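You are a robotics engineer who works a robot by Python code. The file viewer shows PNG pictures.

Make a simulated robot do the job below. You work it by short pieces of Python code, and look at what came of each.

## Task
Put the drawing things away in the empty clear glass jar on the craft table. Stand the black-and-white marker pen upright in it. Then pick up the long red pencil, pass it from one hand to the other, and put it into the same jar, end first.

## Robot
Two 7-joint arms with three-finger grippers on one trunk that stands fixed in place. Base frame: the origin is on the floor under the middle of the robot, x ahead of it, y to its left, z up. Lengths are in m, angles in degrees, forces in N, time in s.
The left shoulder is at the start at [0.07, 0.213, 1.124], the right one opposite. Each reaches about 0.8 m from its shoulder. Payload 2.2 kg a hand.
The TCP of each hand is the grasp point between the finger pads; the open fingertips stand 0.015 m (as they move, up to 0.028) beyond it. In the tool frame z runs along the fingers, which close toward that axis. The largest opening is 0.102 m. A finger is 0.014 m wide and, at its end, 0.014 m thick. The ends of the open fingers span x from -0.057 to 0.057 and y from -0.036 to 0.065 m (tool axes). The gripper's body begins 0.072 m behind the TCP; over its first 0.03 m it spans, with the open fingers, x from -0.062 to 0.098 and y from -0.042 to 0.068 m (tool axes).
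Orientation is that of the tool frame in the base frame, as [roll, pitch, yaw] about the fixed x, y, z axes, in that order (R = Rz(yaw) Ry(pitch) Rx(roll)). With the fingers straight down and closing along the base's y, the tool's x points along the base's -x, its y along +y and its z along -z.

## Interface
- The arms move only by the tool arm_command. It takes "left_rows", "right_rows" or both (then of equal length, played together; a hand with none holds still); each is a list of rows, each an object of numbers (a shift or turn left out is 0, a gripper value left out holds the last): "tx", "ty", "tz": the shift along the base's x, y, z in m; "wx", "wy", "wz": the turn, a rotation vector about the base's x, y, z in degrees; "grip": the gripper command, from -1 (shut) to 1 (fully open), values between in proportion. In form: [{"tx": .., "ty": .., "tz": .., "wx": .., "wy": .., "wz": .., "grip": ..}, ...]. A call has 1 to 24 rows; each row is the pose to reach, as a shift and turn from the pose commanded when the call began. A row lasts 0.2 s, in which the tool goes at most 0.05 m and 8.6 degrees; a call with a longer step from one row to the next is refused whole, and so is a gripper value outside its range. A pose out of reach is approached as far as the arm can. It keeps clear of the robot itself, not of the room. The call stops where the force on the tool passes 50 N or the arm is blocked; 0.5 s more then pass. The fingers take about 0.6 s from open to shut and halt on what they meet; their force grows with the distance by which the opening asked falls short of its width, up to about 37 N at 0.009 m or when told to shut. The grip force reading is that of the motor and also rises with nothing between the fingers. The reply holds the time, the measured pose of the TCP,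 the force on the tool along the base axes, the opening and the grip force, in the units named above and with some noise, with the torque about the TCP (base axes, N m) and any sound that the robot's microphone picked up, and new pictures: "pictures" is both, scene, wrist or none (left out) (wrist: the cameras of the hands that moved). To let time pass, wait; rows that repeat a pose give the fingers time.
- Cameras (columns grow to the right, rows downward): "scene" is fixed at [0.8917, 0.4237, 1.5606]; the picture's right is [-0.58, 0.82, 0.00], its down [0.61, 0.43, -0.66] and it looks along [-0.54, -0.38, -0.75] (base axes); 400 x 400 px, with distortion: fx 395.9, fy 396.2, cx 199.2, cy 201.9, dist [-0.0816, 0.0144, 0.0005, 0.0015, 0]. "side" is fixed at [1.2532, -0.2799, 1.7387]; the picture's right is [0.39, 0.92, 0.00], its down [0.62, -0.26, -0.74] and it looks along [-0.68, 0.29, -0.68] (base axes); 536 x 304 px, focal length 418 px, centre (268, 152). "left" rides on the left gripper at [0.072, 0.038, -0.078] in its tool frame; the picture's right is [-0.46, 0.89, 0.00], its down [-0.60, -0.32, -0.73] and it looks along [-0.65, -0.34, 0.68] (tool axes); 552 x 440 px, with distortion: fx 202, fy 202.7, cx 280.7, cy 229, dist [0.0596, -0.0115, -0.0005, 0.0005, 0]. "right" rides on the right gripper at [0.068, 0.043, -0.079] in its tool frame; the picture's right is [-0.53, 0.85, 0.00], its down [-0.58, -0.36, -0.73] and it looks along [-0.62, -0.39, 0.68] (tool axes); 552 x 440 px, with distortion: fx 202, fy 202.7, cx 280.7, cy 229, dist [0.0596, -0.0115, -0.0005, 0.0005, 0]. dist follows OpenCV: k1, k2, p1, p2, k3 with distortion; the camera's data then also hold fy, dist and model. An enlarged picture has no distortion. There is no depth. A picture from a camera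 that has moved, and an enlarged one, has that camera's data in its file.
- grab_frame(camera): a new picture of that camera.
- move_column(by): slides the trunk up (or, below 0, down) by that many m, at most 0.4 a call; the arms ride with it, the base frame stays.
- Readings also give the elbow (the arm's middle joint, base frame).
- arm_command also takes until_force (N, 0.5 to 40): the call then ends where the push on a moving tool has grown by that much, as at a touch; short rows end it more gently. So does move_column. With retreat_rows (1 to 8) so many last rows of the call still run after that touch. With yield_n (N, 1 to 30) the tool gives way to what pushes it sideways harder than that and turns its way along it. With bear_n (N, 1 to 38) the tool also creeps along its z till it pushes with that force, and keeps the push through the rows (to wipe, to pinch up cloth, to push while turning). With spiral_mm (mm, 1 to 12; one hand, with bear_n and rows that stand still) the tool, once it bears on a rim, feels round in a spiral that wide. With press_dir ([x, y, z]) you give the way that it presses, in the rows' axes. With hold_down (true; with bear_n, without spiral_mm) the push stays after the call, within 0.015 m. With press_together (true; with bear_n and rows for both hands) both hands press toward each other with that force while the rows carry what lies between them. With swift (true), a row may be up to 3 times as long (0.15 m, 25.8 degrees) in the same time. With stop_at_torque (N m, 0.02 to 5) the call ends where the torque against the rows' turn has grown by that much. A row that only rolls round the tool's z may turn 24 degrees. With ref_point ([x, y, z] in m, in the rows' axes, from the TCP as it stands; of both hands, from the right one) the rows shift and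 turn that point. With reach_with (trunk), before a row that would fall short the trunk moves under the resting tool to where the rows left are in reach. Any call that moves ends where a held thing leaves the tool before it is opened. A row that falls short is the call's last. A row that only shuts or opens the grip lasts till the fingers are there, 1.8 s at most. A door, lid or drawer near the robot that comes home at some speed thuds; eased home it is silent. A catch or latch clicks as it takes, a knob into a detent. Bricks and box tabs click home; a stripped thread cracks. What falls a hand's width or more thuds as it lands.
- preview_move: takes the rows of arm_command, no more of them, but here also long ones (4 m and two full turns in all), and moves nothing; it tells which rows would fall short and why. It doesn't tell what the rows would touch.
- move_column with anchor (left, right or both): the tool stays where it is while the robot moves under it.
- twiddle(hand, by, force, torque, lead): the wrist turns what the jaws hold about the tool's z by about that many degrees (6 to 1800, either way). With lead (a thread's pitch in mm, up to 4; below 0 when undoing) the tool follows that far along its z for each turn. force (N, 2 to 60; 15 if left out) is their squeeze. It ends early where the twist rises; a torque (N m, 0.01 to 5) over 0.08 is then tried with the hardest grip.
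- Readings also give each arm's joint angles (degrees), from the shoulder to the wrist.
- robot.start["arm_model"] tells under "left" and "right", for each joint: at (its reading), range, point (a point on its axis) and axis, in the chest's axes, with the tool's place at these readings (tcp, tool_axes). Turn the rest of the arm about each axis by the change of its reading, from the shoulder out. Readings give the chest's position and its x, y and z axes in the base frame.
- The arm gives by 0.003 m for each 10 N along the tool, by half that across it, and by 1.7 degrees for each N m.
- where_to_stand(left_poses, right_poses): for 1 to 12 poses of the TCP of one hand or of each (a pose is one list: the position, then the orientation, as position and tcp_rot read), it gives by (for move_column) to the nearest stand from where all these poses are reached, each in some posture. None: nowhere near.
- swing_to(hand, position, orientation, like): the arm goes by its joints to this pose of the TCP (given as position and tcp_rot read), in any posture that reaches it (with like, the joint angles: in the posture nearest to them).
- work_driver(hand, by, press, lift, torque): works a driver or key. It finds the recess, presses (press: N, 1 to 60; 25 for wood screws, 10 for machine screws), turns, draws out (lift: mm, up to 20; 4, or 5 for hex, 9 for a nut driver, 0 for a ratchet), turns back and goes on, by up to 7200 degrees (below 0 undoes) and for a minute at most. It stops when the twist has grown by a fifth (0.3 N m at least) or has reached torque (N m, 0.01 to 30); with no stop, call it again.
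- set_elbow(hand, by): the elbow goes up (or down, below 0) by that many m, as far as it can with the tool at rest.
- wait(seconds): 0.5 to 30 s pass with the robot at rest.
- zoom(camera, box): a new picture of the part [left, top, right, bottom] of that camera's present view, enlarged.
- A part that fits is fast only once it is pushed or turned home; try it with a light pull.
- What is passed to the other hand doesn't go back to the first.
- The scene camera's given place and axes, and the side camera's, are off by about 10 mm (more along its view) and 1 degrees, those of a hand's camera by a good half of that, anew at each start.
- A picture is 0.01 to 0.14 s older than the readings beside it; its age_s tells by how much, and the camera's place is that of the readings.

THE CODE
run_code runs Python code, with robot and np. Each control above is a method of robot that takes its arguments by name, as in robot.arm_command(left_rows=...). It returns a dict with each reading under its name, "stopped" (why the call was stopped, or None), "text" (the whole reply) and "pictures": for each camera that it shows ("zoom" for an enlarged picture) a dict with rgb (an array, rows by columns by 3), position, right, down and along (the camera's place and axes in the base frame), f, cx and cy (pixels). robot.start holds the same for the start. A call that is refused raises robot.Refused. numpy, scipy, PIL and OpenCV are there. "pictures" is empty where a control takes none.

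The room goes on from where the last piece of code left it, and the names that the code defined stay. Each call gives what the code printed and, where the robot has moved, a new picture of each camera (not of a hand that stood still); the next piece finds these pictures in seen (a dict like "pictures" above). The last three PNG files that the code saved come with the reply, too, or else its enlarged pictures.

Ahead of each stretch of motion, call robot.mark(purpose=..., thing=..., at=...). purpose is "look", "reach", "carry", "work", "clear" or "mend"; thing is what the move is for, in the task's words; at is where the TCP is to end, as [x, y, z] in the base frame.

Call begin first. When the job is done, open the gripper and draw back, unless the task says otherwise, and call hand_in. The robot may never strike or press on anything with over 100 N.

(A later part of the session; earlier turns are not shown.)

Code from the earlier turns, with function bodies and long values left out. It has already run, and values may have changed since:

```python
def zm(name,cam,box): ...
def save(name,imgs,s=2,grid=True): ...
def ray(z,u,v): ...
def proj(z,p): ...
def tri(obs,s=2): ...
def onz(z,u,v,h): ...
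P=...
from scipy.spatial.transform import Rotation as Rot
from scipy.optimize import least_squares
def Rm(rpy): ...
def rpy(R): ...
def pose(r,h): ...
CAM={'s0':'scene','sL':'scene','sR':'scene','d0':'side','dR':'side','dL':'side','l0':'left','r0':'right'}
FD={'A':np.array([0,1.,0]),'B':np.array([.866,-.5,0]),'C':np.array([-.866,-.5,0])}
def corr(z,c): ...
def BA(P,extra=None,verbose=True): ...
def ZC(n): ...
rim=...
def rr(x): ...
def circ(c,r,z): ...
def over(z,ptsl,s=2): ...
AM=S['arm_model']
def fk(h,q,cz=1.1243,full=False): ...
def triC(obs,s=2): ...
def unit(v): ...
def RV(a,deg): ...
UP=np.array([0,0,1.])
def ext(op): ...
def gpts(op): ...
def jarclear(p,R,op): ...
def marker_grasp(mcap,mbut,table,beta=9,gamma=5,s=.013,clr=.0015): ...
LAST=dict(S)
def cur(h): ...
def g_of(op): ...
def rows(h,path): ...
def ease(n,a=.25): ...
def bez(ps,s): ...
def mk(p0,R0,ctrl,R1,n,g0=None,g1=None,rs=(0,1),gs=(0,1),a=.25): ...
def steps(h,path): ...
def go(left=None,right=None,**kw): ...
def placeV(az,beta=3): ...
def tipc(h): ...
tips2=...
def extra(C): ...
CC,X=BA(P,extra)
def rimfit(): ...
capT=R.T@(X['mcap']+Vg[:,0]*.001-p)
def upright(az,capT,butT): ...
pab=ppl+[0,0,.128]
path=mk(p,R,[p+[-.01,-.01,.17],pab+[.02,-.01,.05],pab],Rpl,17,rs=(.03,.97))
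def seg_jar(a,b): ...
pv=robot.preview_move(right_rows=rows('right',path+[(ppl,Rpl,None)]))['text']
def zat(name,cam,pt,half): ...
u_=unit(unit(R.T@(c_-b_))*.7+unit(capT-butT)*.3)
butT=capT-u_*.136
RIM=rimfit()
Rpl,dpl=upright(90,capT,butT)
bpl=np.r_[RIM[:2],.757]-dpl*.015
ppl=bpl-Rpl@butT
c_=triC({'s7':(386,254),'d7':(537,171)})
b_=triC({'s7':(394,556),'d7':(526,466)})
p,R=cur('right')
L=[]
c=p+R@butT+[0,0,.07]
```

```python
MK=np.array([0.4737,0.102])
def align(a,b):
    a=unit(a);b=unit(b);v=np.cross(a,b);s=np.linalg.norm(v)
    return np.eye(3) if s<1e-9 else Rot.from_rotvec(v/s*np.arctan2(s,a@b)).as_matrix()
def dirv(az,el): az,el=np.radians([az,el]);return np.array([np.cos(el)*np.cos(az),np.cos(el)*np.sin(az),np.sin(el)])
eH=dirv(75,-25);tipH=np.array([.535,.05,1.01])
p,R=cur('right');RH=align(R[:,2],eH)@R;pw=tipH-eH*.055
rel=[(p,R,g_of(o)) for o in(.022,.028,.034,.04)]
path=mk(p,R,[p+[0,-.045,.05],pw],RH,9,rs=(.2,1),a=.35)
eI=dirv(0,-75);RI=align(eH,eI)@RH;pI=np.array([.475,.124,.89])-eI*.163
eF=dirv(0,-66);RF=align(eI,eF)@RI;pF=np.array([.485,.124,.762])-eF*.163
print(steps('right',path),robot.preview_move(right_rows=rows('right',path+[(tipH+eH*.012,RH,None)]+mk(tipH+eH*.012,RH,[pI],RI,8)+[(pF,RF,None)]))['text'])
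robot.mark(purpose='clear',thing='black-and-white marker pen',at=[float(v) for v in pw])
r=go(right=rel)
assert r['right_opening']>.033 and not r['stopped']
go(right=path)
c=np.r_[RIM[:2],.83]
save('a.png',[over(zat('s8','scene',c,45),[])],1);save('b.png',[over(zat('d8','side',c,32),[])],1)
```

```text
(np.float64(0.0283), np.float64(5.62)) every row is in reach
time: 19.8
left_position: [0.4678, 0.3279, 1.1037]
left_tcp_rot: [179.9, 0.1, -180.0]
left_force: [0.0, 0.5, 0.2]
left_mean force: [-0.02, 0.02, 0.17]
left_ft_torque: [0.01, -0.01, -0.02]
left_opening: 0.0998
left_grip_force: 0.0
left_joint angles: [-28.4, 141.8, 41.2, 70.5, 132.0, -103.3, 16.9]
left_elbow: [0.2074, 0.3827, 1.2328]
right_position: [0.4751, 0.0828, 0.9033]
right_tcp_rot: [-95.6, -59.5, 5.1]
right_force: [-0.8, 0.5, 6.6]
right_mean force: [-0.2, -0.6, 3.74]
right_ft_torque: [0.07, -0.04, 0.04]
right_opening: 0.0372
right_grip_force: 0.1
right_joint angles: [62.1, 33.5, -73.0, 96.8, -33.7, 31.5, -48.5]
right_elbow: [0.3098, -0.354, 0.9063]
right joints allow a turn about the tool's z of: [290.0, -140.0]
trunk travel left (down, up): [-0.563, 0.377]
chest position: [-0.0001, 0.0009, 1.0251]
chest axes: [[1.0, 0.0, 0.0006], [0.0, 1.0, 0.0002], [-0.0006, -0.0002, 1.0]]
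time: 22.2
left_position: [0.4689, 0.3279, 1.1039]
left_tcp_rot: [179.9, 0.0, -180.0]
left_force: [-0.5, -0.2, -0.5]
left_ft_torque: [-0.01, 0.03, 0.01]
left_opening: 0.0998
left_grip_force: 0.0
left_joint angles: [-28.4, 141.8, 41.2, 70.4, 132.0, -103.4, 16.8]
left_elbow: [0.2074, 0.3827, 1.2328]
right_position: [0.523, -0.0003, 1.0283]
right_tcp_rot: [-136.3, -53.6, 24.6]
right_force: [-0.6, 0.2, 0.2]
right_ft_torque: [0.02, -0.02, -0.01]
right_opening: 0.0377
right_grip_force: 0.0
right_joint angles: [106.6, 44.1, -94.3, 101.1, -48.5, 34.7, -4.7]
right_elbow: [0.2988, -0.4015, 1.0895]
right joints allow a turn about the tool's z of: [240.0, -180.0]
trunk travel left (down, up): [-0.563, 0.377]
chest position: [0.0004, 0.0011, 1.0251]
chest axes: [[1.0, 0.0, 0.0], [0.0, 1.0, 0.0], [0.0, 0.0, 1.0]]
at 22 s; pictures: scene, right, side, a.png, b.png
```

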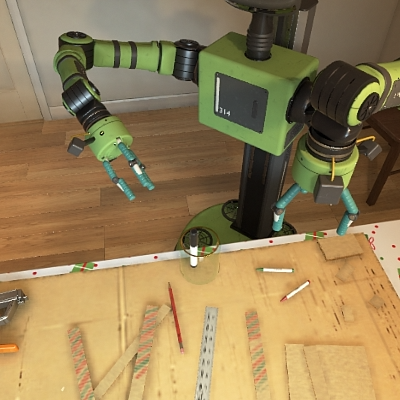

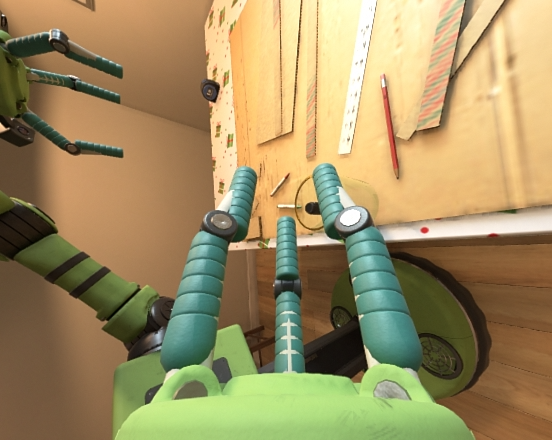

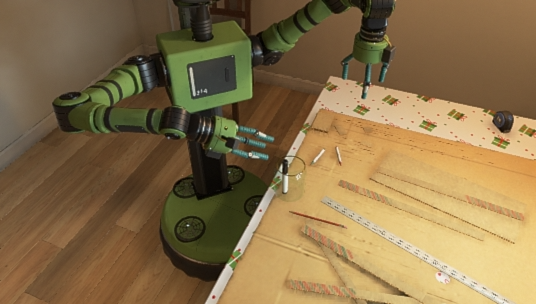

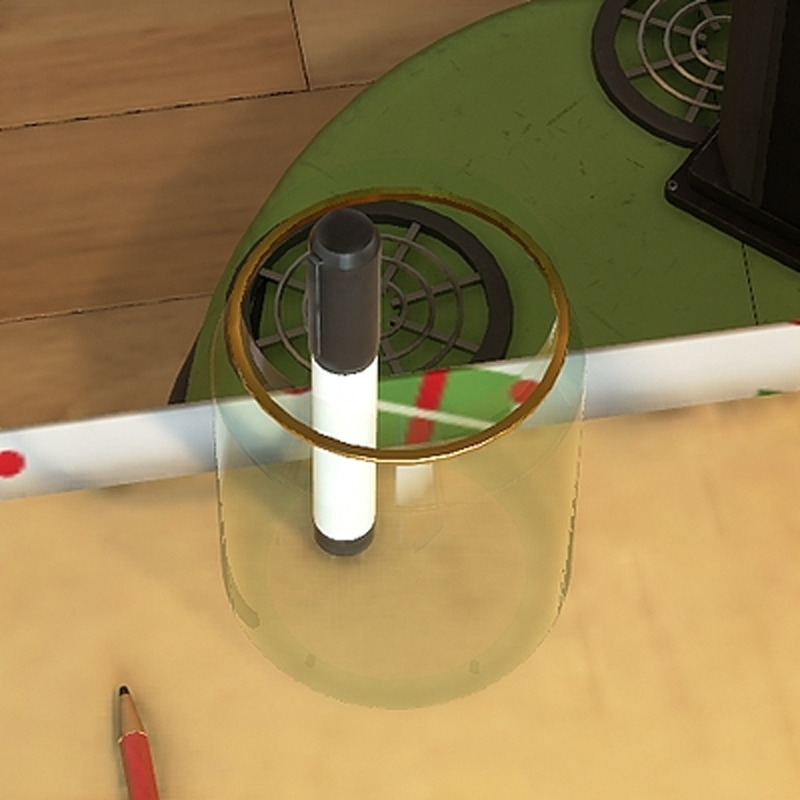

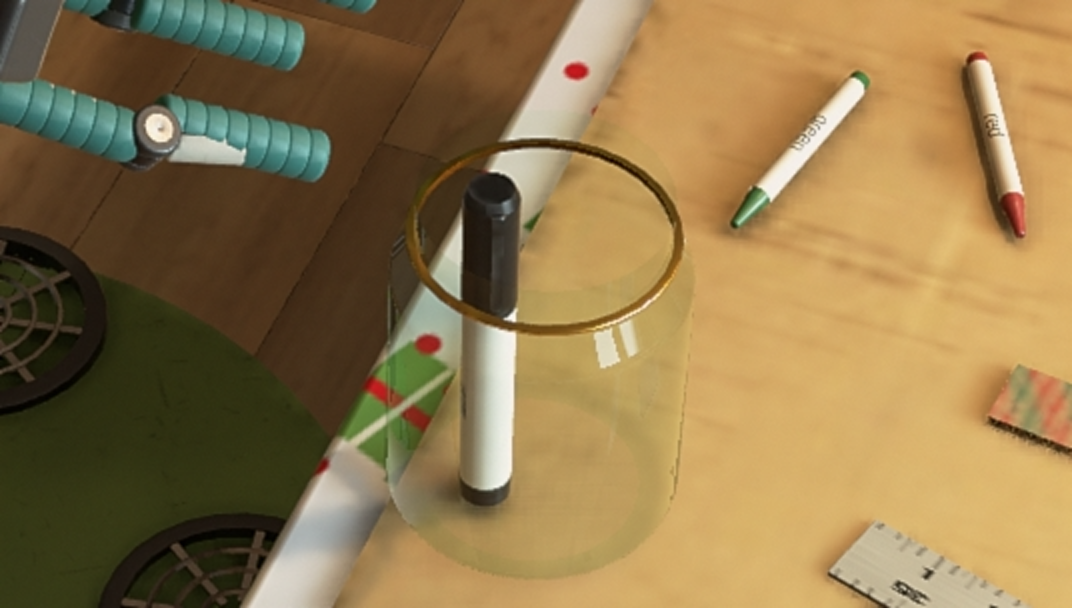

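```python
c_=triC({'s8':(344,229),'d8':(492,188)});b_=triC({'s8':(344,531),'d8':(485,486)});MK=(c_+b_)[:2]/2
def ik(h,p,R,q0,j3=None,cz=1.025):
    lo,hi=np.array(AM[h]['range']).T
    def f(q):
        a,B=fk(h,q,cz);r=np.r_[(a-p)*10,Rot.from_matrix(B@R.T).as_rotvec(),(q-q0)*1e-5]
        return r if j3 is None else np.r_[r,(q[2]-j3)*.01]
    s=least_squares(f,np.clip(q0,lo+1,hi-1),bounds=(lo,hi));return s.x,np.linalg.norm(s.fun[:6])
pd=unit((X['pend']-X['ptip'])*[1,1,0]);Rp=np.stack([-pd,np.cross(-UP,-pd),-UP],1)
q0=np.array(LAST['left_joint angles']);pl,Rl=cur('left')
pp=X['ptip']+pd*.103;pp[2]=.781
def linedev(pts,a,b):
    t=np.clip((pts-a)@(b-a)/((b-a)@(b-a)),0,1);return np.linalg.norm(pts-a-t[:,None]*(b-a),axis=1).max()
Rq=Rp@RV(UP,60)
for tgt in(pp+[0,0,.1],np.array([.55,.24,.96])):
  for j3 in(-140,-120,-90,-60,-30,0,30,60,90,120):
    best=None
    for j1 in(30,90,140):
      for j5 in(-120,0,120):
        q,e=ik('left',tgt,Rq,np.array([j1,10,j3,50,j5,-80,20.]),j3)
        if e<1e-3 and abs(q[2]-j3)<3 and(best is None or np.abs(q-q0).sum()<np.abs(best-q0).sum()):best=q
    if best is None: continue
    T=[fk('left',q0+(best-q0)*s,1.025) for s in np.linspace(0,1,21)];pts=np.array([t[0] for t in T])
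    print(np.round(tgt,2),np.round(best),'dev',round(linedev(pts,pl,tgt),3),'minz',pts[:,2].min().round(3),np.round(pts[[5,10,15]],2).tolist())
```

```text
[0.4716 0.102  0.888 ] {'s8': array([ 0.9, -3.6]), 'd8': array([1.4, 2.6])}
[0.4743 0.1022 0.7557] {'s8': array([ 0.2, -0.9]), 'd8': array([0.3, 0.6])}
[0.62 0.16 0.88] [ 114.    9. -140.   47.  140.  -78.    9.] dev 0.331 minz 0.75 [[0.37, 0.56, 0.99], [0.43, 0.45, 0.79], [0.53, 0.22, 0.76]]
[0.62 0.16 0.88] [ 108.   14. -120.   47.  120.  -85.   15.] dev 0.339 minz 0.76 [[0.37, 0.56, 1.01], [0.42, 0.49, 0.8], [0.53, 0.27, 0.77]]
[0.62 0.16 0.88] [ 97.  17. -90.  47.  94. -96.  18.] dev 0.351 minz 0.766 [[0.37, 0.57, 1.03], [0.4, 0.54, 0.83], [0.53, 0.33, 0.77]]
[0.62 0.16 0.88] [  86.   14.  -60.   47.   67. -108.   16.] dev 0.369 minz 0.763 [[0.37, 0.57, 1.04], [0.38, 0.57, 0.84], [0.52, 0.37, 0.77]]
[0.55 0.24 0.96] [ 133.   27. -140.   72.  134.  -81.   12.] dev 0.28 minz 0.85 [[0.36, 0.54, 1.03], [0.42, 0.46, 0.87], [0.51, 0.26, 0.86]]
[0.55 0.24 0.96] [ 124.   34. -120.   72.  119.  -90.   19.] dev 0.286 minz 0.859 [[0.36, 0.54, 1.05], [0.4, 0.49, 0.89], [0.5, 0.32, 0.87]]
[0.55 0.24 0.96] [ 107.   37.  -90.   72.  100. -104.   24.] dev 0.295 minz 0.868 [[0.36, 0.53, 1.06], [0.37, 0.53, 0.91], [0.48, 0.37, 0.87]]
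at 22 s; pictures: none, as the robot has not moved
```

```python
for tgt in map(np.array,([.58,.2,1.0],[.55,.24,1.0],[.52,.27,1.02],[.5,.3,1.0],[.48,.31,1.04],[.5,.29,.96])):
  for j3 in(-145,-130,-110):
    best=None
    for j1 in(90,140):
      for j5 in(120,):
        q,e=ik('left',tgt,Rq,np.array([j1,10,j3,50,j5,-80,20.]),j3)
        if e<1e-3 and abs(q[2]-j3)<3 and(best is None or np.abs(q-q0).sum()<np.abs(best-q0).sum()):best=q
    if best is None: continue
    T=[fk('left',q0+(best-q0)*s,1.025) for s in np.linspace(0,1,21)];pts=np.array([t[0] for t in T])
    print(np.round(tgt,2),np.round(best),'dev',round(linedev(pts,pl,tgt),3),'minz',pts[:,2].min().round(3),np.round(pts[[5,10,15]],2).tolist())
for via in([.45,.36,.9],[.4,.4,.9],[.35,.42,.9],[.3,.42,.95]):
    path=mk(pl,Rl,[via],Rq,6)+mk(np.array(via),Rq,[[.58,.28,.92],pp+[0,0,.05]],Rq,10)
    print(via,robot.preview_move(left_rows=rows('left',path))['text'])
```

```text
[0.58 0.2  1.  ] [ 131.   14. -145.   54.  146.  -87.    6.] dev 0.293 minz 0.832 [[0.36, 0.54, 1.02], [0.43, 0.44, 0.85], [0.53, 0.23, 0.86]]
[0.58 0.2  1.  ] [ 126.   19. -130.   54.  132.  -92.   11.] dev 0.296 minz 0.842 [[0.36, 0.55, 1.03], [0.42, 0.47, 0.86], [0.53, 0.27, 0.86]]
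[0.58 0.2  1.  ] [ 119.   23. -110.   54.  116.  -99.   16.] dev 0.301 minz 0.851 [[0.36, 0.55, 1.05], [0.41, 0.51, 0.88], [0.52, 0.31, 0.87]]
[0.55 0.24 1.  ] [ 137.   23. -145.   67.  141.  -85.    7.] dev 0.277 minz 0.859 [[0.36, 0.54, 1.03], [0.42, 0.45, 0.87], [0.51, 0.25, 0.88]]
[0.55 0.24 1.  ] [ 131.   29. -130.   67.  129.  -91.   13.] dev 0.282 minz 0.869 [[0.36, 0.54, 1.04], [0.41, 0.48, 0.89], [0.51, 0.29, 0.89]]
[0.55 0.24 1.  ] [ 122.   33. -110.   67.  115.  -99.   18.] dev 0.287 minz 0.878 [[0.36, 0.54, 1.06], [0.39, 0.51, 0.91], [0.5, 0.34, 0.89]]
[0.52 0.27 1.02] [ 143.   29. -145.   74.  138.  -87.    8.] dev 0.268 minz 0.884 [[0.36, 0.53, 1.04], [0.41, 0.45, 0.9], [0.5, 0.27, 0.91]]
[0.52 0.27 1.02] [ 137.   35. -130.   74.  127.  -93.   14.] dev 0.274 minz 0.894 [[0.35, 0.53, 1.06], [0.4, 0.48, 0.91], [0.49, 0.31, 0.91]]
[0.52 0.27 1.02] [ 126.   40. -110.   74.  115. -102.   19.] dev 0.279 minz 0.904 [[0.35, 0.53, 1.07], [0.38, 0.51, 0.93], [0.48, 0.36, 0.92]]
[0.5 0.3 1. ] [ 145.   37. -145.   81.  133.  -85.    9.] dev 0.267 minz 0.887 [[0.35, 0.53, 1.05], [0.4, 0.46, 0.9], [0.48, 0.3, 0.9]]
[0.5 0.3 1. ] [ 138.   43. -130.   81.  123.  -92.   15.] dev 0.272 minz 0.897 [[0.35, 0.53, 1.06], [0.38, 0.49, 0.92], [0.47, 0.34, 0.91]]
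[0.5 0.3 1. ] [ 126.   48. -110.   81.  112. -101.   19.] dev 0.278 minz 0.907 [[0.35, 0.53, 1.08], [0.36, 0.52, 0.94], [0.46, 0.38, 0.92]]
[0.48 0.31 1.04] [ 151.   38. -145.   81.  134.  -91.    8.] dev 0.264 minz 0.909 [[0.35, 0.53, 1.06], [0.39, 0.47, 0.92], [0.47, 0.31, 0.93]]
[0.48 0.31 1.04] [ 143.   44. -130.   81.  124.  -98.   14.] dev 0.269 minz 0.92 [[0.35, 0.53, 1.07], [0.37, 0.49, 0.94], [0.46, 0.35, 0.94]]
[0.48 0.31 1.04] [ 132.   49. -110.   81.  115. -106.   19.] dev 0.274 minz 0.931 [[0.35, 0.52, 1.08], [0.35, 0.51, 0.96], [0.45, 0.38, 0.94]]
[0.5  0.29 0.96] [ 142.   38. -145.   87.  130.  -79.   13.] dev 0.263 minz 0.873 [[0.36, 0.53, 1.04], [0.4, 0.46, 0.89], [0.48, 0.29, 0.88]]
[0.5  0.29 0.96] [ 135.   45. -130.   87.  120.  -87.   18.] dev 0.269 minz 0.881 [[0.36, 0.53, 1.06], [0.38, 0.49, 0.91], [0.47, 0.33, 0.89]]
[0.5  0.29 0.96] [ 122.   49. -110.   87.  110.  -96.   23.] dev 0.275 minz 0.89 [[0.36, 0.52, 1.07], [0.36, 0.51, 0.93], [0.45, 0.37, 0.89]]
[0.45, 0.36, 0.9] left hand would fall short: row 12, 13, 14, 15, 16 (row 12: joint 1, 2 at its end (1 is at the shoulder); short by 0.005 m and 0.0 degrees; another posture of the arm reaches the last pose; with reach_with the robot looks for a place from which the rows are in reach)
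[0.4, 0.4, 0.9] left hand would fall short: row 13, 14, 15, 16 (row 13: joint 1, 2 at its end (1 is at the shoulder); short by 0.027 m and 0.0 degrees; another posture of the arm reaches the last pose; with reach_with the robot looks for a place from which the rows are in reach)
[0.35, 0.42, 0.9] left hand would fall short: row 13, 14, 15, 16 (row 13: joint 1, 2 at its end (1 is at the shoulder); short by 0.01 m and 0.0 degrees; another posture of the arm reaches the last pose; with reach_with the robot looks for a place from which the rows are in reach)
[0.3, 0.42, 0.95] every row is in reach
at 22 s; pictures: scene, side
```

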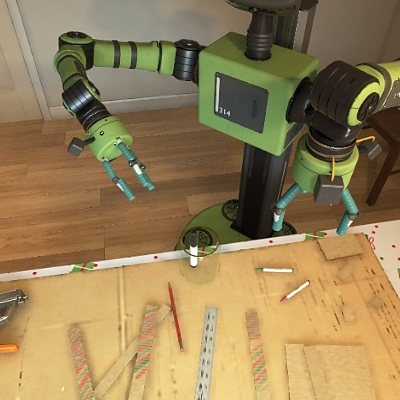

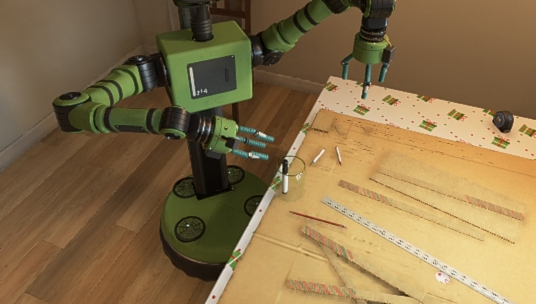

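```python
tgt=np.array([.58,.22,.99])
q,e=ik('left',tgt,Rq,np.array([125,20,-125,55,127,-92,13.]),-125);print(np.round(q),e)
robot.mark(purpose='reach',thing='long red pencil',at=[float(v) for v in pp])
try:
    r=robot.swing_to(hand='left',position=[float(v) for v in tgt],orientation=[float(v) for v in rpy(Rq)],like=[float(v) for v in q]);LAST.update(r);print(r['text'])
except robot.Refused as ex: print('refused',ex)
```

```text
[ 124.   23. -125.   55.  126.  -93.   11.] 1.2608781953313988e-08
time: 28.1
left_position: [0.58, 0.2188, 0.9897]
left_tcp_rot: [-179.7, 0.0, 167.7]
left_force: [1.0, 0.8, -1.0]
left_ft_torque: [0.02, 0.0, 0.0]
left_opening: 0.0998
left_grip_force: 0.0
left_joint angles: [124.5, 22.7, -126.1, 55.2, 127.5, -92.5, 10.8]
left_elbow: [0.318, 0.3085, 1.174]
right_position: [0.523, 0.0, 1.0272]
right_tcp_rot: [-136.2, -53.5, 24.6]
right_force: [0.0, 0.5, 0.4]
right_ft_torque: [0.03, 0.01, 0.03]
right_opening: 0.0377
right_grip_force: 0.1
right_joint angles: [107.6, 43.9, -95.7, 101.1, -47.3, 33.9, -5.5]
right_elbow: [0.2973, -0.4039, 1.0946]
trunk travel left (down, up): [-0.563, 0.377]
chest position: [0.0003, 0.001, 1.0253]
chest axes: [[1.0, 0.0, 0.0001], [0.0, 1.0, 0.0001], [-0.0001, -0.0001, 1.0]]
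at 28 s; pictures: scene, left, side
```

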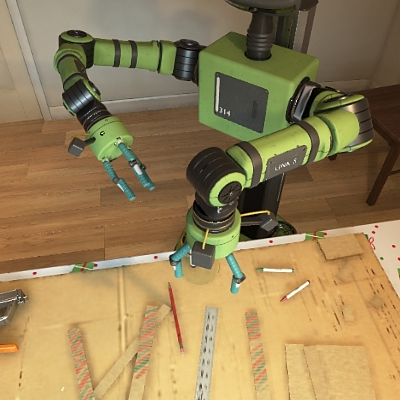

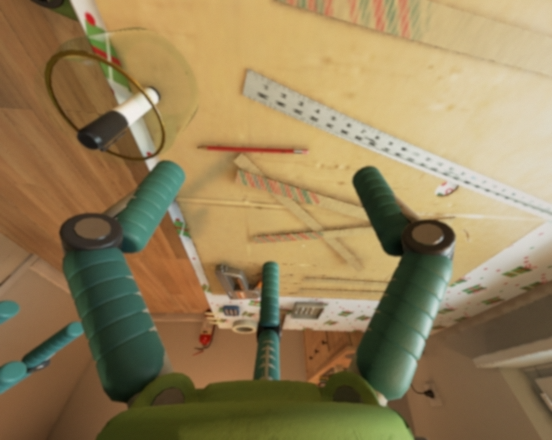

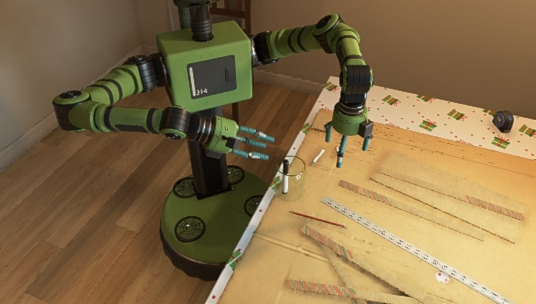

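```python
zm('l2','left',[170,50,350,195]);CAM['l2']='left'
nS=Rq@FD['C'];print(nS,nS@pd)
pp=X['ptip']+pd*.105-nS*.0043;pp[2]=.781
path=mk(*cur('left'),[pp+[0,0,.09],pp+[0,0,.025]],Rq,9,1,g_of(.034))
pv=robot.preview_move(left_rows=rows('left',path+[(pp,Rq,None)]))['text'];print(steps('left',path),pv)
assert pv=='every row is in reach'
robot.mark(purpose='reach',thing='long red pencil',at=[float(v) for v in pp])
go(left=path);print(pp)
zm('l3','left',[130,70,410,295]);CAM['l3']='left'
L=tipc('left')+list(X.values())+[X['ptip']+(X['pend']-X['ptip'])*np.linspace(0,1,20)[:,None]]
save('a.png',[over(ZC('l3'),L)],1);save('b.png',[over(zat('s9','scene',pp,50),L)],1);save('c.png',[over(zat('d9','side',pp,30),L)],1)
```

```text
[ 0.74126705 -0.67117744  0.        ] -1.2701892219091319e-05
(np.float64(0.0292), np.float64(0.05)) every row is in reach
time: 30.5
left_position: [0.617, 0.1645, 0.8065]
left_tcp_rot: [-180.0, 0.0, 167.7]
left_force: [0.5, 0.2, 0.4]
left_ft_torque: [0.03, 0.01, 0.03]
left_opening: 0.0312
left_grip_force: 0.0
left_joint angles: [102.4, 15.5, -122.9, 50.4, 118.8, -76.1, 15.7]
left_elbow: [0.364, 0.2717, 1.0728]
right_position: [0.523, 0.0001, 1.027]
right_tcp_rot: [-136.2, -53.5, 24.6]
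right_force: [-0.4, -0.5, -0.6]
right_ft_torque: [-0.05, -0.02, 0.0]
right_opening: 0.0377
right_grip_force: 0.1
right_joint angles: [107.5, 43.9, -95.7, 101.2, -47.3, 33.9, -5.5]
right_elbow: [0.2973, -0.4039, 1.0946]
left joints allow a turn about the tool's z of: [190.0, -160.0]
trunk travel left (down, up): [-0.563, 0.377]
chest position: [0.0004, 0.0012, 1.0255]
chest axes: [[1.0, 0.0, 0.0], [0.0, 1.0, -0.0001], [0.0, 0.0001, 1.0]]
[0.61608697 0.16365267 0.781     ]
at 31 s; pictures: scene, left, side, a.png, b.png, c.png
```

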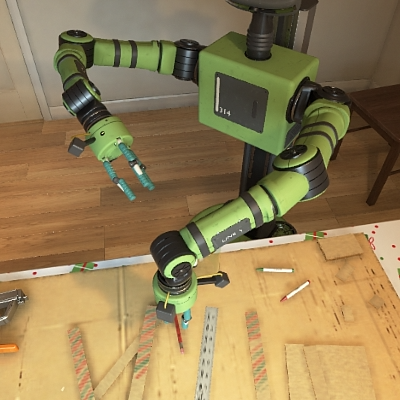

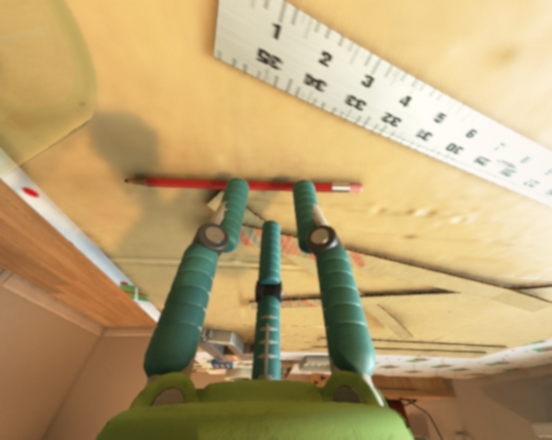

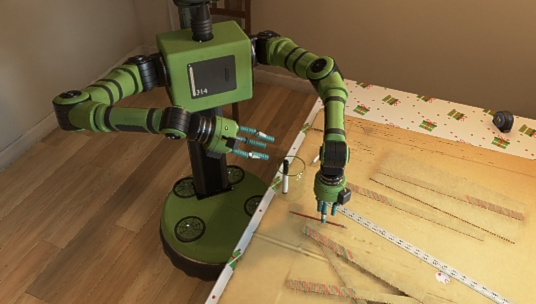

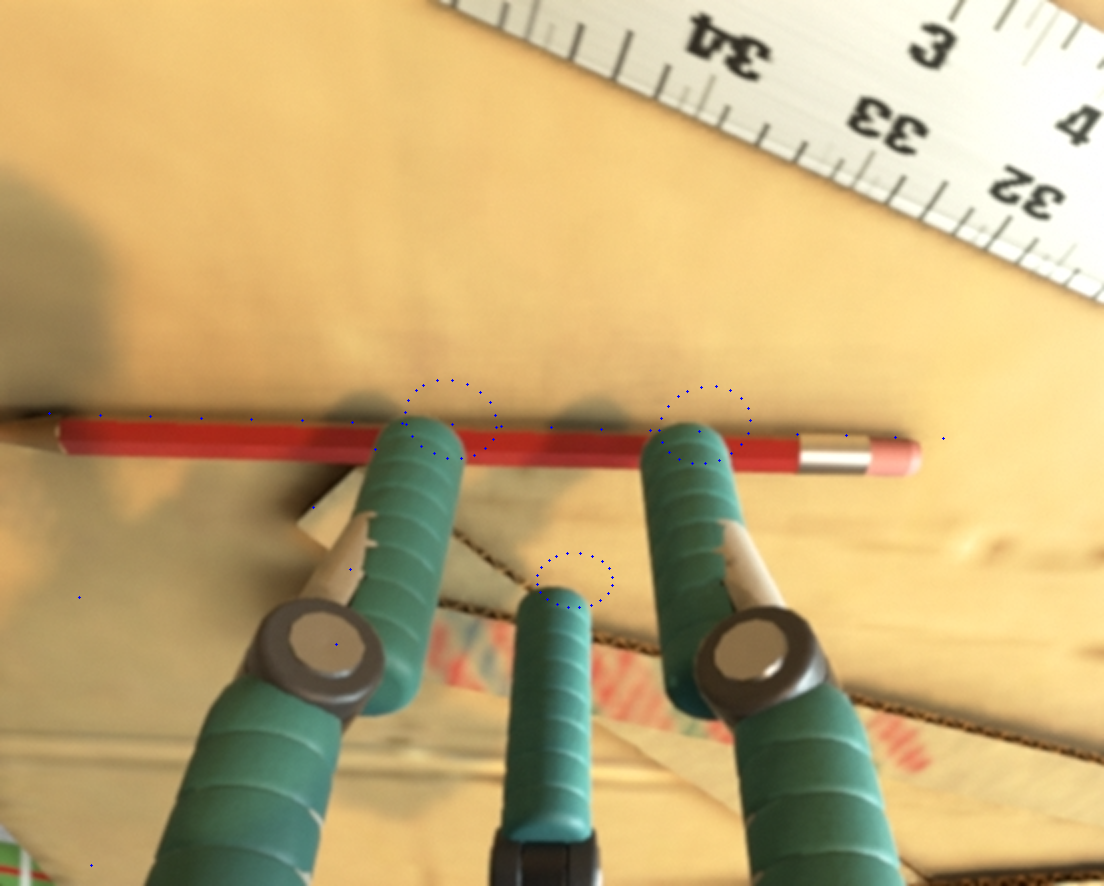

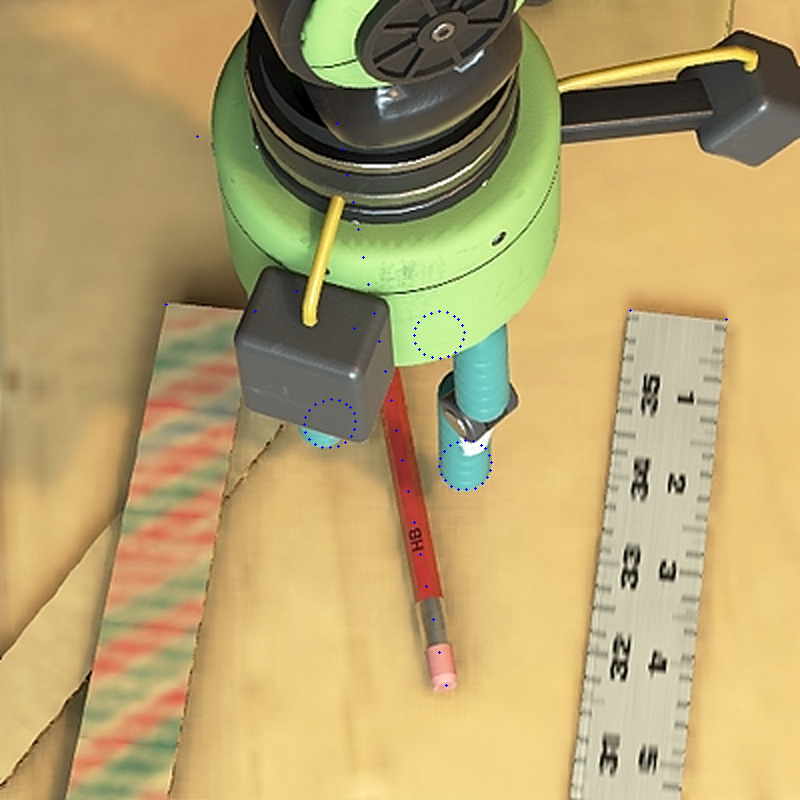

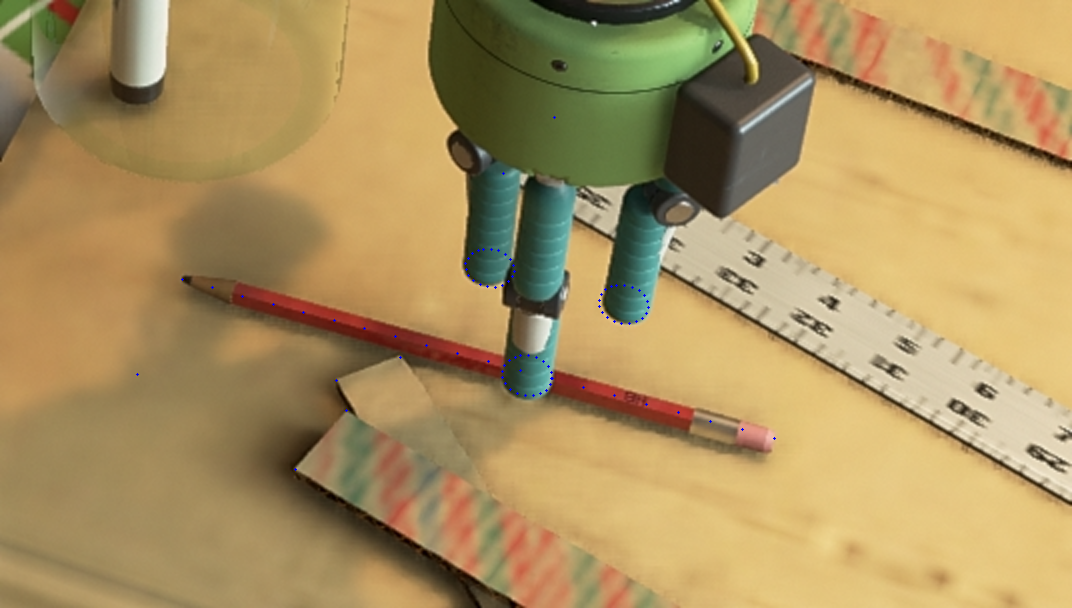

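```python
S3=dict(LAST)
tips2+=[('l3','left',S3,{'A':(686,457),'B':(419,452),'C':(554,609)}),('s9','left',S3,{'A':(464,465)}),('d9','left',S3,{'A':(626,305),'B':(488,268),'C':(528,378)})]
for k,uv in dict(pend=(918,457),stripA=(298,522)).items(): P[k]['l3']=uv
CC,X=BA(P,extra)
pd=unit((X['pend']-X['ptip'])*[1,1,0]);pp=X['ptip']+pd*.105-nS*.004;pp[2]=.7805
p,R=cur('left')
path=[(np.r_[p[:2]+(pp-p)[:2]*min(1,(i+1)/3),z],Rq,None) for i,z in enumerate((.802,.797,.792,.788,.7855,.784,.7828,.7816,.7805))]
go(left=path,until_force=3);print(pp)
zm('l4','left',[190,130,350,260]);CAM['l4']='left'
L=tipc('left')+list(X.values())
save('a.png',[over(ZC('l4'),L)],1);save('c.png',[over(zat('d10','side',pp,30),L)],1)
```

```text
rms 0.6997639412879606 knuckle [ 0.06557664 -0.03246362]
scene [ -7.6   1.6 -17.1] [ 1.16 -0.06 -0.2 ]
side [1.5 6.9 6.8] [-0.36 -0.22 -0.22]
left [ 7.7 -5.4 -4.4] [-0.53 -0.31  0.38]
right [-2.6 -1.2  1.3] [-0.37 -0.1  -0.02]
ptip [0.5482 0.0827 0.7543] [0.0004 0.0003 0.0006]
pend [0.6657 0.2126 0.7559] [0.0004 0.0004 0.0006]
mcap [0.5791 0.054  0.7608] [0.0005 0.0005 0.0009]
mend [ 0.6397 -0.0676  0.7606] [0.0006 0.0006 0.001 ]
stripA [0.5993 0.1081 0.7543] [0.0003 0.0003 0.0005]
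stripB [0.6258 0.0818 0.7591] [0.0003 0.0003 0.0007]
ruler1 [0.5467 0.1899 0.7521] [0.0005 0.0005 0.001 ]
ruler2 [0.5334 0.2144 0.7531] [0.0005 0.0005 0.001 ]
dot1 [0.5068 0.0078 0.7469] [0.0004 0.0004 0.0007]
dot2 [ 0.6126 -0.0978  0.7481] [0.0005 0.0005 0.0009]
stripC [0.5985 0.1288 0.7544] [0.0004 0.0004 0.0008]
stripD [0.6128 0.104  0.7593] [0.0003 0.0003 0.0007]
time: 32.7
left_position: [0.6135, 0.1642, 0.7808]
left_tcp_rot: [-180.0, 0.1, 167.7]
left_force: [0.4, 0.6, 0.4]
left_ft_torque: [-0.02, 0.0, -0.04]
left_opening: 0.0312
left_grip_force: 0.1
left_joint angles: [100.0, 15.9, -122.9, 51.6, 117.2, -73.4, 16.7]
left_elbow: [0.3633, 0.2731, 1.061]
right_position: [0.523, 0.0, 1.027]
right_tcp_rot: [-136.2, -53.5, 24.6]
right_force: [0.6, 0.2, -0.6]
right_ft_torque: [-0.01, -0.02, 0.0]
right_opening: 0.0377
right_grip_force: 0.0
right_joint angles: [107.5, 43.9, -95.7, 101.2, -47.3, 33.9, -5.5]
right_elbow: [0.2973, -0.4039, 1.0946]
left joints allow a turn about the tool's z of: [190.0, -160.0]
trunk travel left (down, up): [-0.563, 0.377]
chest position: [0.0004, 0.0011, 1.0256]
chest axes: [[1.0, 0.0, 0.0], [0.0, 1.0, 0.0], [0.0, 0.0, 1.0]]
[0.61567238 0.16326389 0.7805    ]
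at 33 s; pictures: scene, left, side, a.png, c.png
```

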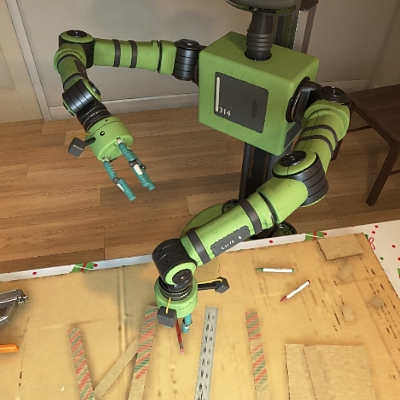

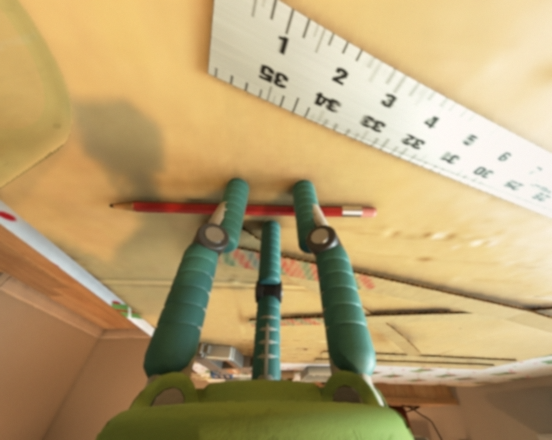

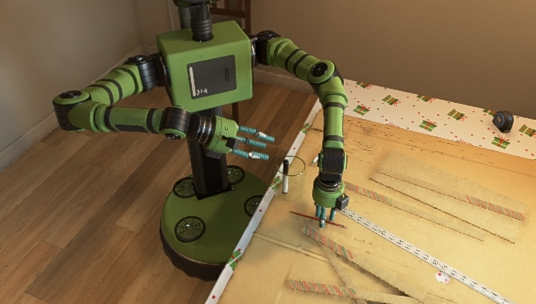

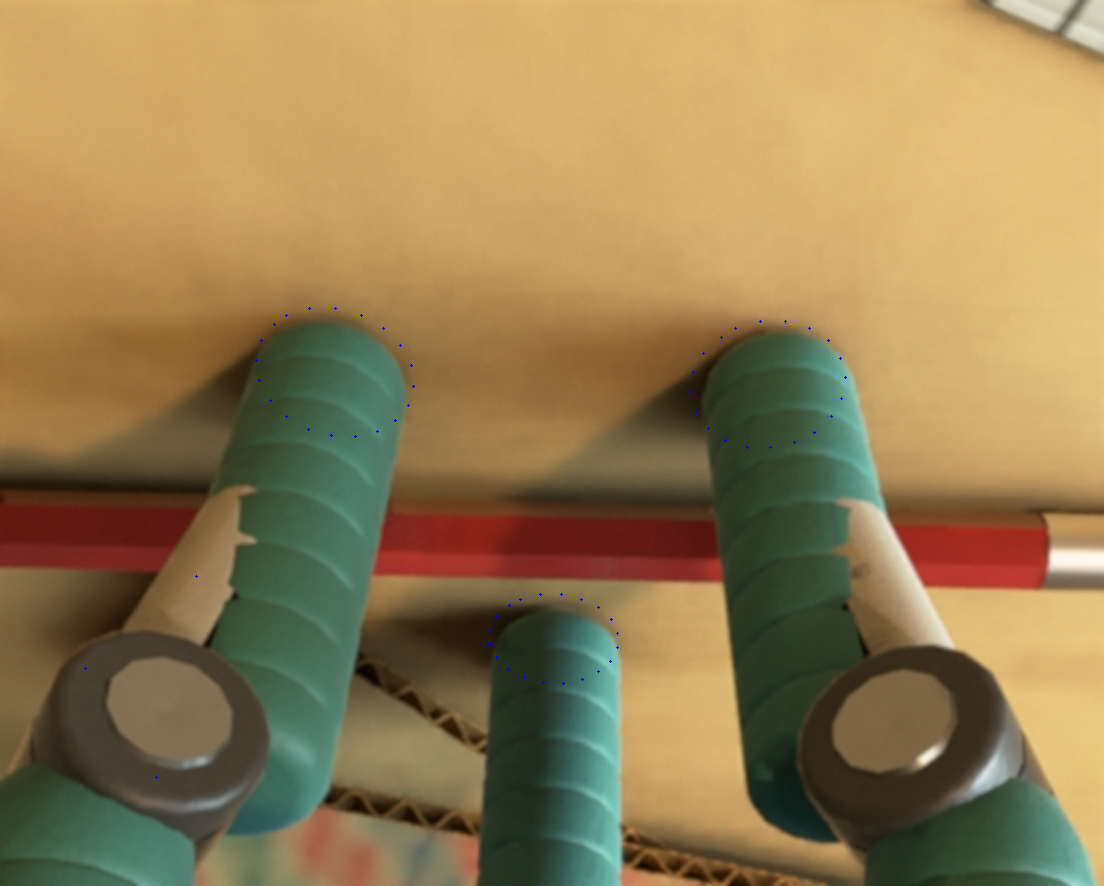

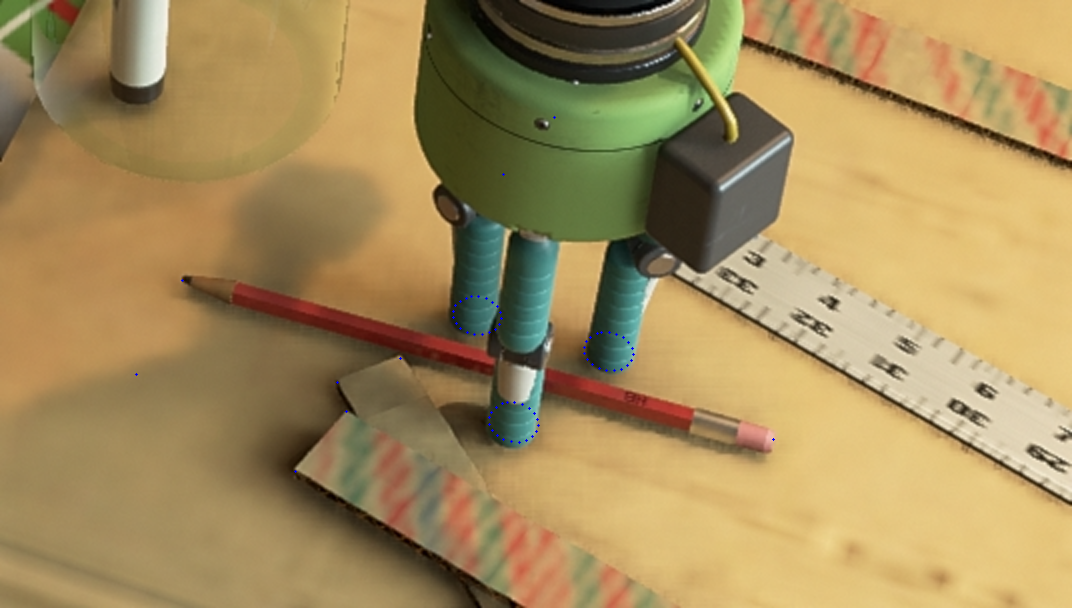

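```python
p,R=cur('left')
go(left=[(p+nS*k*.0015+[0,0,-.002*k],R,g_of(o)) for k,o in((.6,.028),(.9,.021),(1,.014),(1,.005),(1,.005))])
zm('l5','left',[190,130,350,260]);CAM['l5']='left'
L=tipc('left')+list(X.values())
save('a.png',[over(ZC('l5'),L)],1);save('c.png',[over(zat('d10','side',pp,30),L)],1)
```

```text
time: 34.2
left_position: [0.6149, 0.1625, 0.7799]
left_tcp_rot: [179.9, 0.0, 168.3]
left_force: [-0.6, -0.9, 5.8]
left_mean force: [0.21, -0.96, 5.11]
left_ft_torque: [-0.03, 0.05, -0.01]
left_opening: 0.0107
left_grip_force: 29.8
left_joint angles: [99.7, 15.4, -122.8, 50.9, 117.1, -73.5, 17.1]
left_elbow: [0.3675, 0.2693, 1.0609]
right_position: [0.5211, 0.0018, 1.0276]
right_tcp_rot: [-136.3, -53.5, 24.6]
right_force: [0.1, -0.6, -0.8]
right_mean force: [-0.36, -0.01, 0.03]
right_ft_torque: [0.0, 0.0, 0.0]
right_opening: 0.0377
right_grip_force: 0.1
right_joint angles: [107.5, 43.9, -95.7, 101.2, -47.3, 33.9, -5.5]
right_elbow: [0.2973, -0.4039, 1.0946]
left joints allow a turn about the tool's z of: [190.0, -160.0]
trunk travel left (down, up): [-0.563, 0.377]
chest position: [-0.0001, -0.0005, 1.0256]
chest axes: [[1.0, 0.0, 0.0007], [0.0, 1.0, 0.0003], [-0.0007, -0.0003, 1.0]]
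at 34 s; pictures: scene, left, side, a.png, c.png
```

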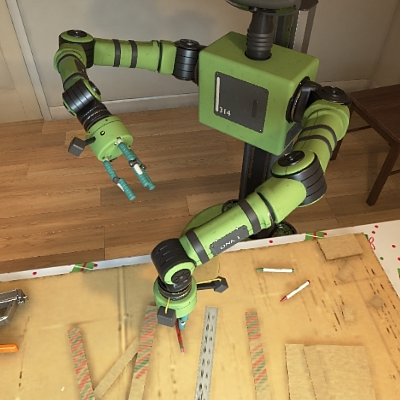

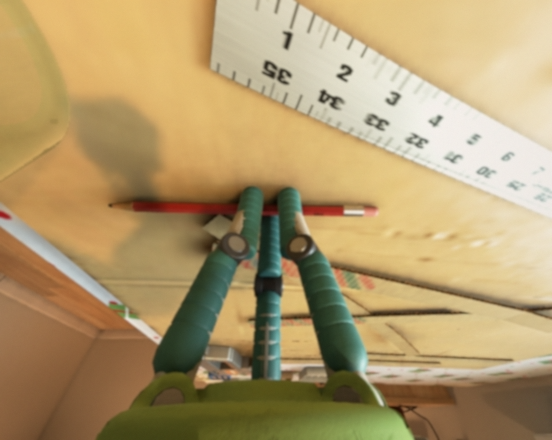

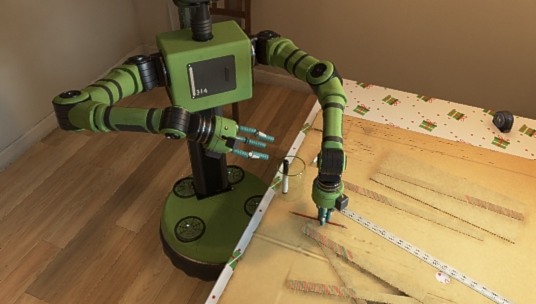

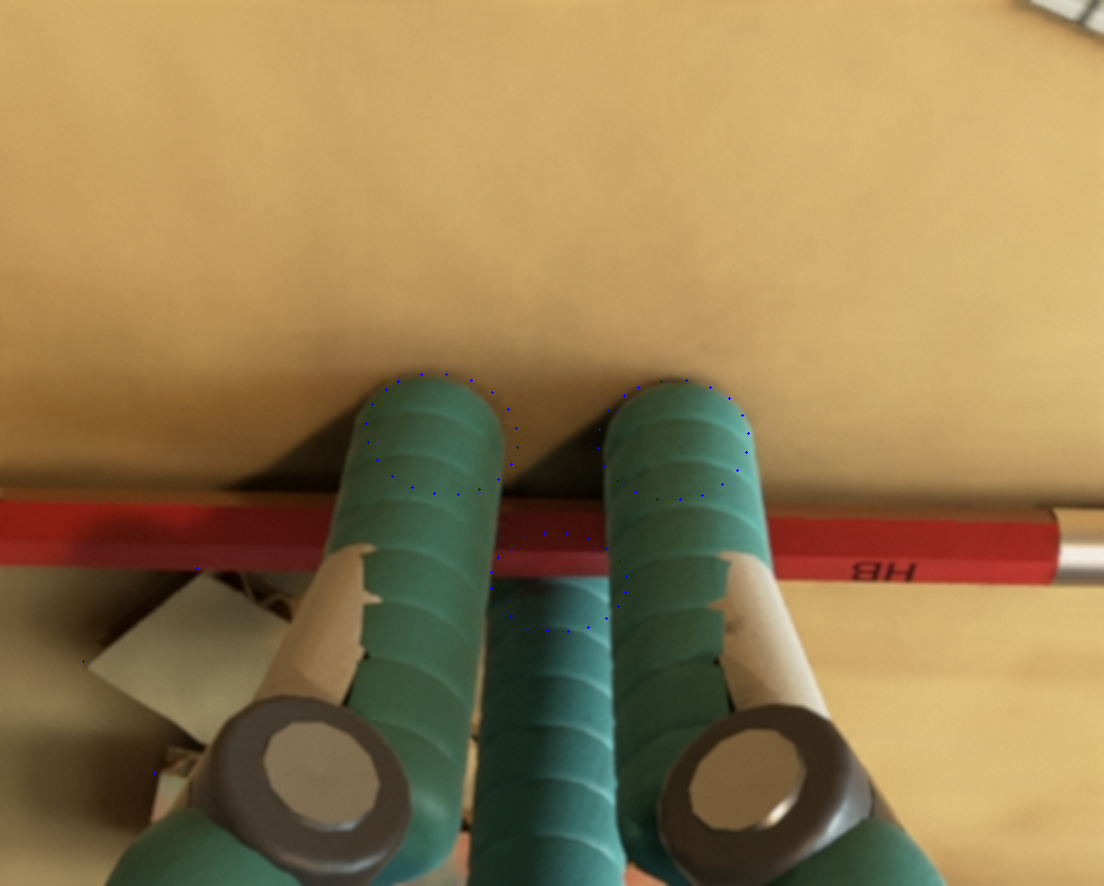

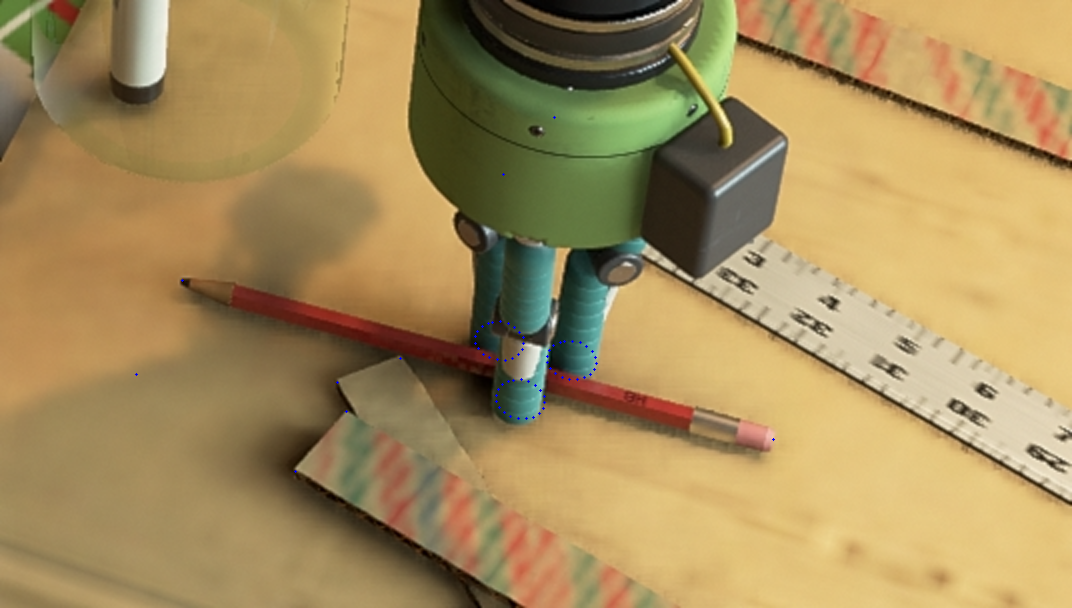

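```python
p,R=cur('left')
tipT=R.T@(X['ptip']-p);endT=R.T@(X['pend']-p);tipT[2]=endT[2]=(tipT[2]+endT[2])/2
def frame(e):
    s=unit(np.cross(UP,e));return np.stack([e,s,np.cross(e,s)],1)
pr,Rr=cur('right');eH=Rr[:,2];tipH=np.array([.523,0,1.027])+eH*.055
RLH=frame(eH)@frame(pd).T@R;pLH=tipH-RLH@tipT;print(pLH,rpy(RLH))
robot.mark(purpose='carry',thing='long red pencil',at=[float(v) for v in pLH])
go(left=mk(p,R,[p+[0,0,.035]],R,4))
zm('l6','left',[90,100,400,300]);CAM['l6']='left'
p,R=cur('left');L=tipc('left')+[p+R@tipT,p+R@endT]
save('a.png',[over(ZC('l6'),L)],1);save('c.png',[over(zat('d10','side',pp,30),L)],1)
```

```text
[0.56021638 0.14969624 0.98117324] [-157.76551985  -12.56973706 -167.55895018]
time: 35.5
left_position: [0.6165, 0.1621, 0.8162]
left_tcp_rot: [179.8, -0.1, 168.3]
left_force: [-0.7, 0.3, 0.1]
left_ft_torque: [0.0, 0.02, 0.0]
left_opening: 0.0107
left_grip_force: 29.3
left_joint angles: [102.5, 15.6, -121.1, 50.6, 117.2, -77.5, 17.0]
left_elbow: [0.3644, 0.2702, 1.0768]
right_position: [0.5216, 0.0021, 1.0275]
right_tcp_rot: [-136.3, -53.5, 24.6]
right_force: [-0.5, 0.2, 0.7]
right_ft_torque: [0.01, -0.02, -0.02]
right_opening: 0.0377
right_grip_force: 0.0
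right_joint angles: [107.5, 43.9, -95.7, 101.2, -47.3, 33.9, -5.5]
right_elbow: [0.2973, -0.4039, 1.0946]
left joints allow a turn about the tool's z of: [190.0, -160.0]
trunk travel left (down, up): [-0.563, 0.377]
chest position: [0.0004, -0.0003, 1.0255]
chest axes: [[1.0, 0.0, 0.0001], [0.0, 1.0, 0.0001], [-0.0001, -0.0001, 1.0]]
at 36 s; pictures: scene, left, side, a.png, c.png
```

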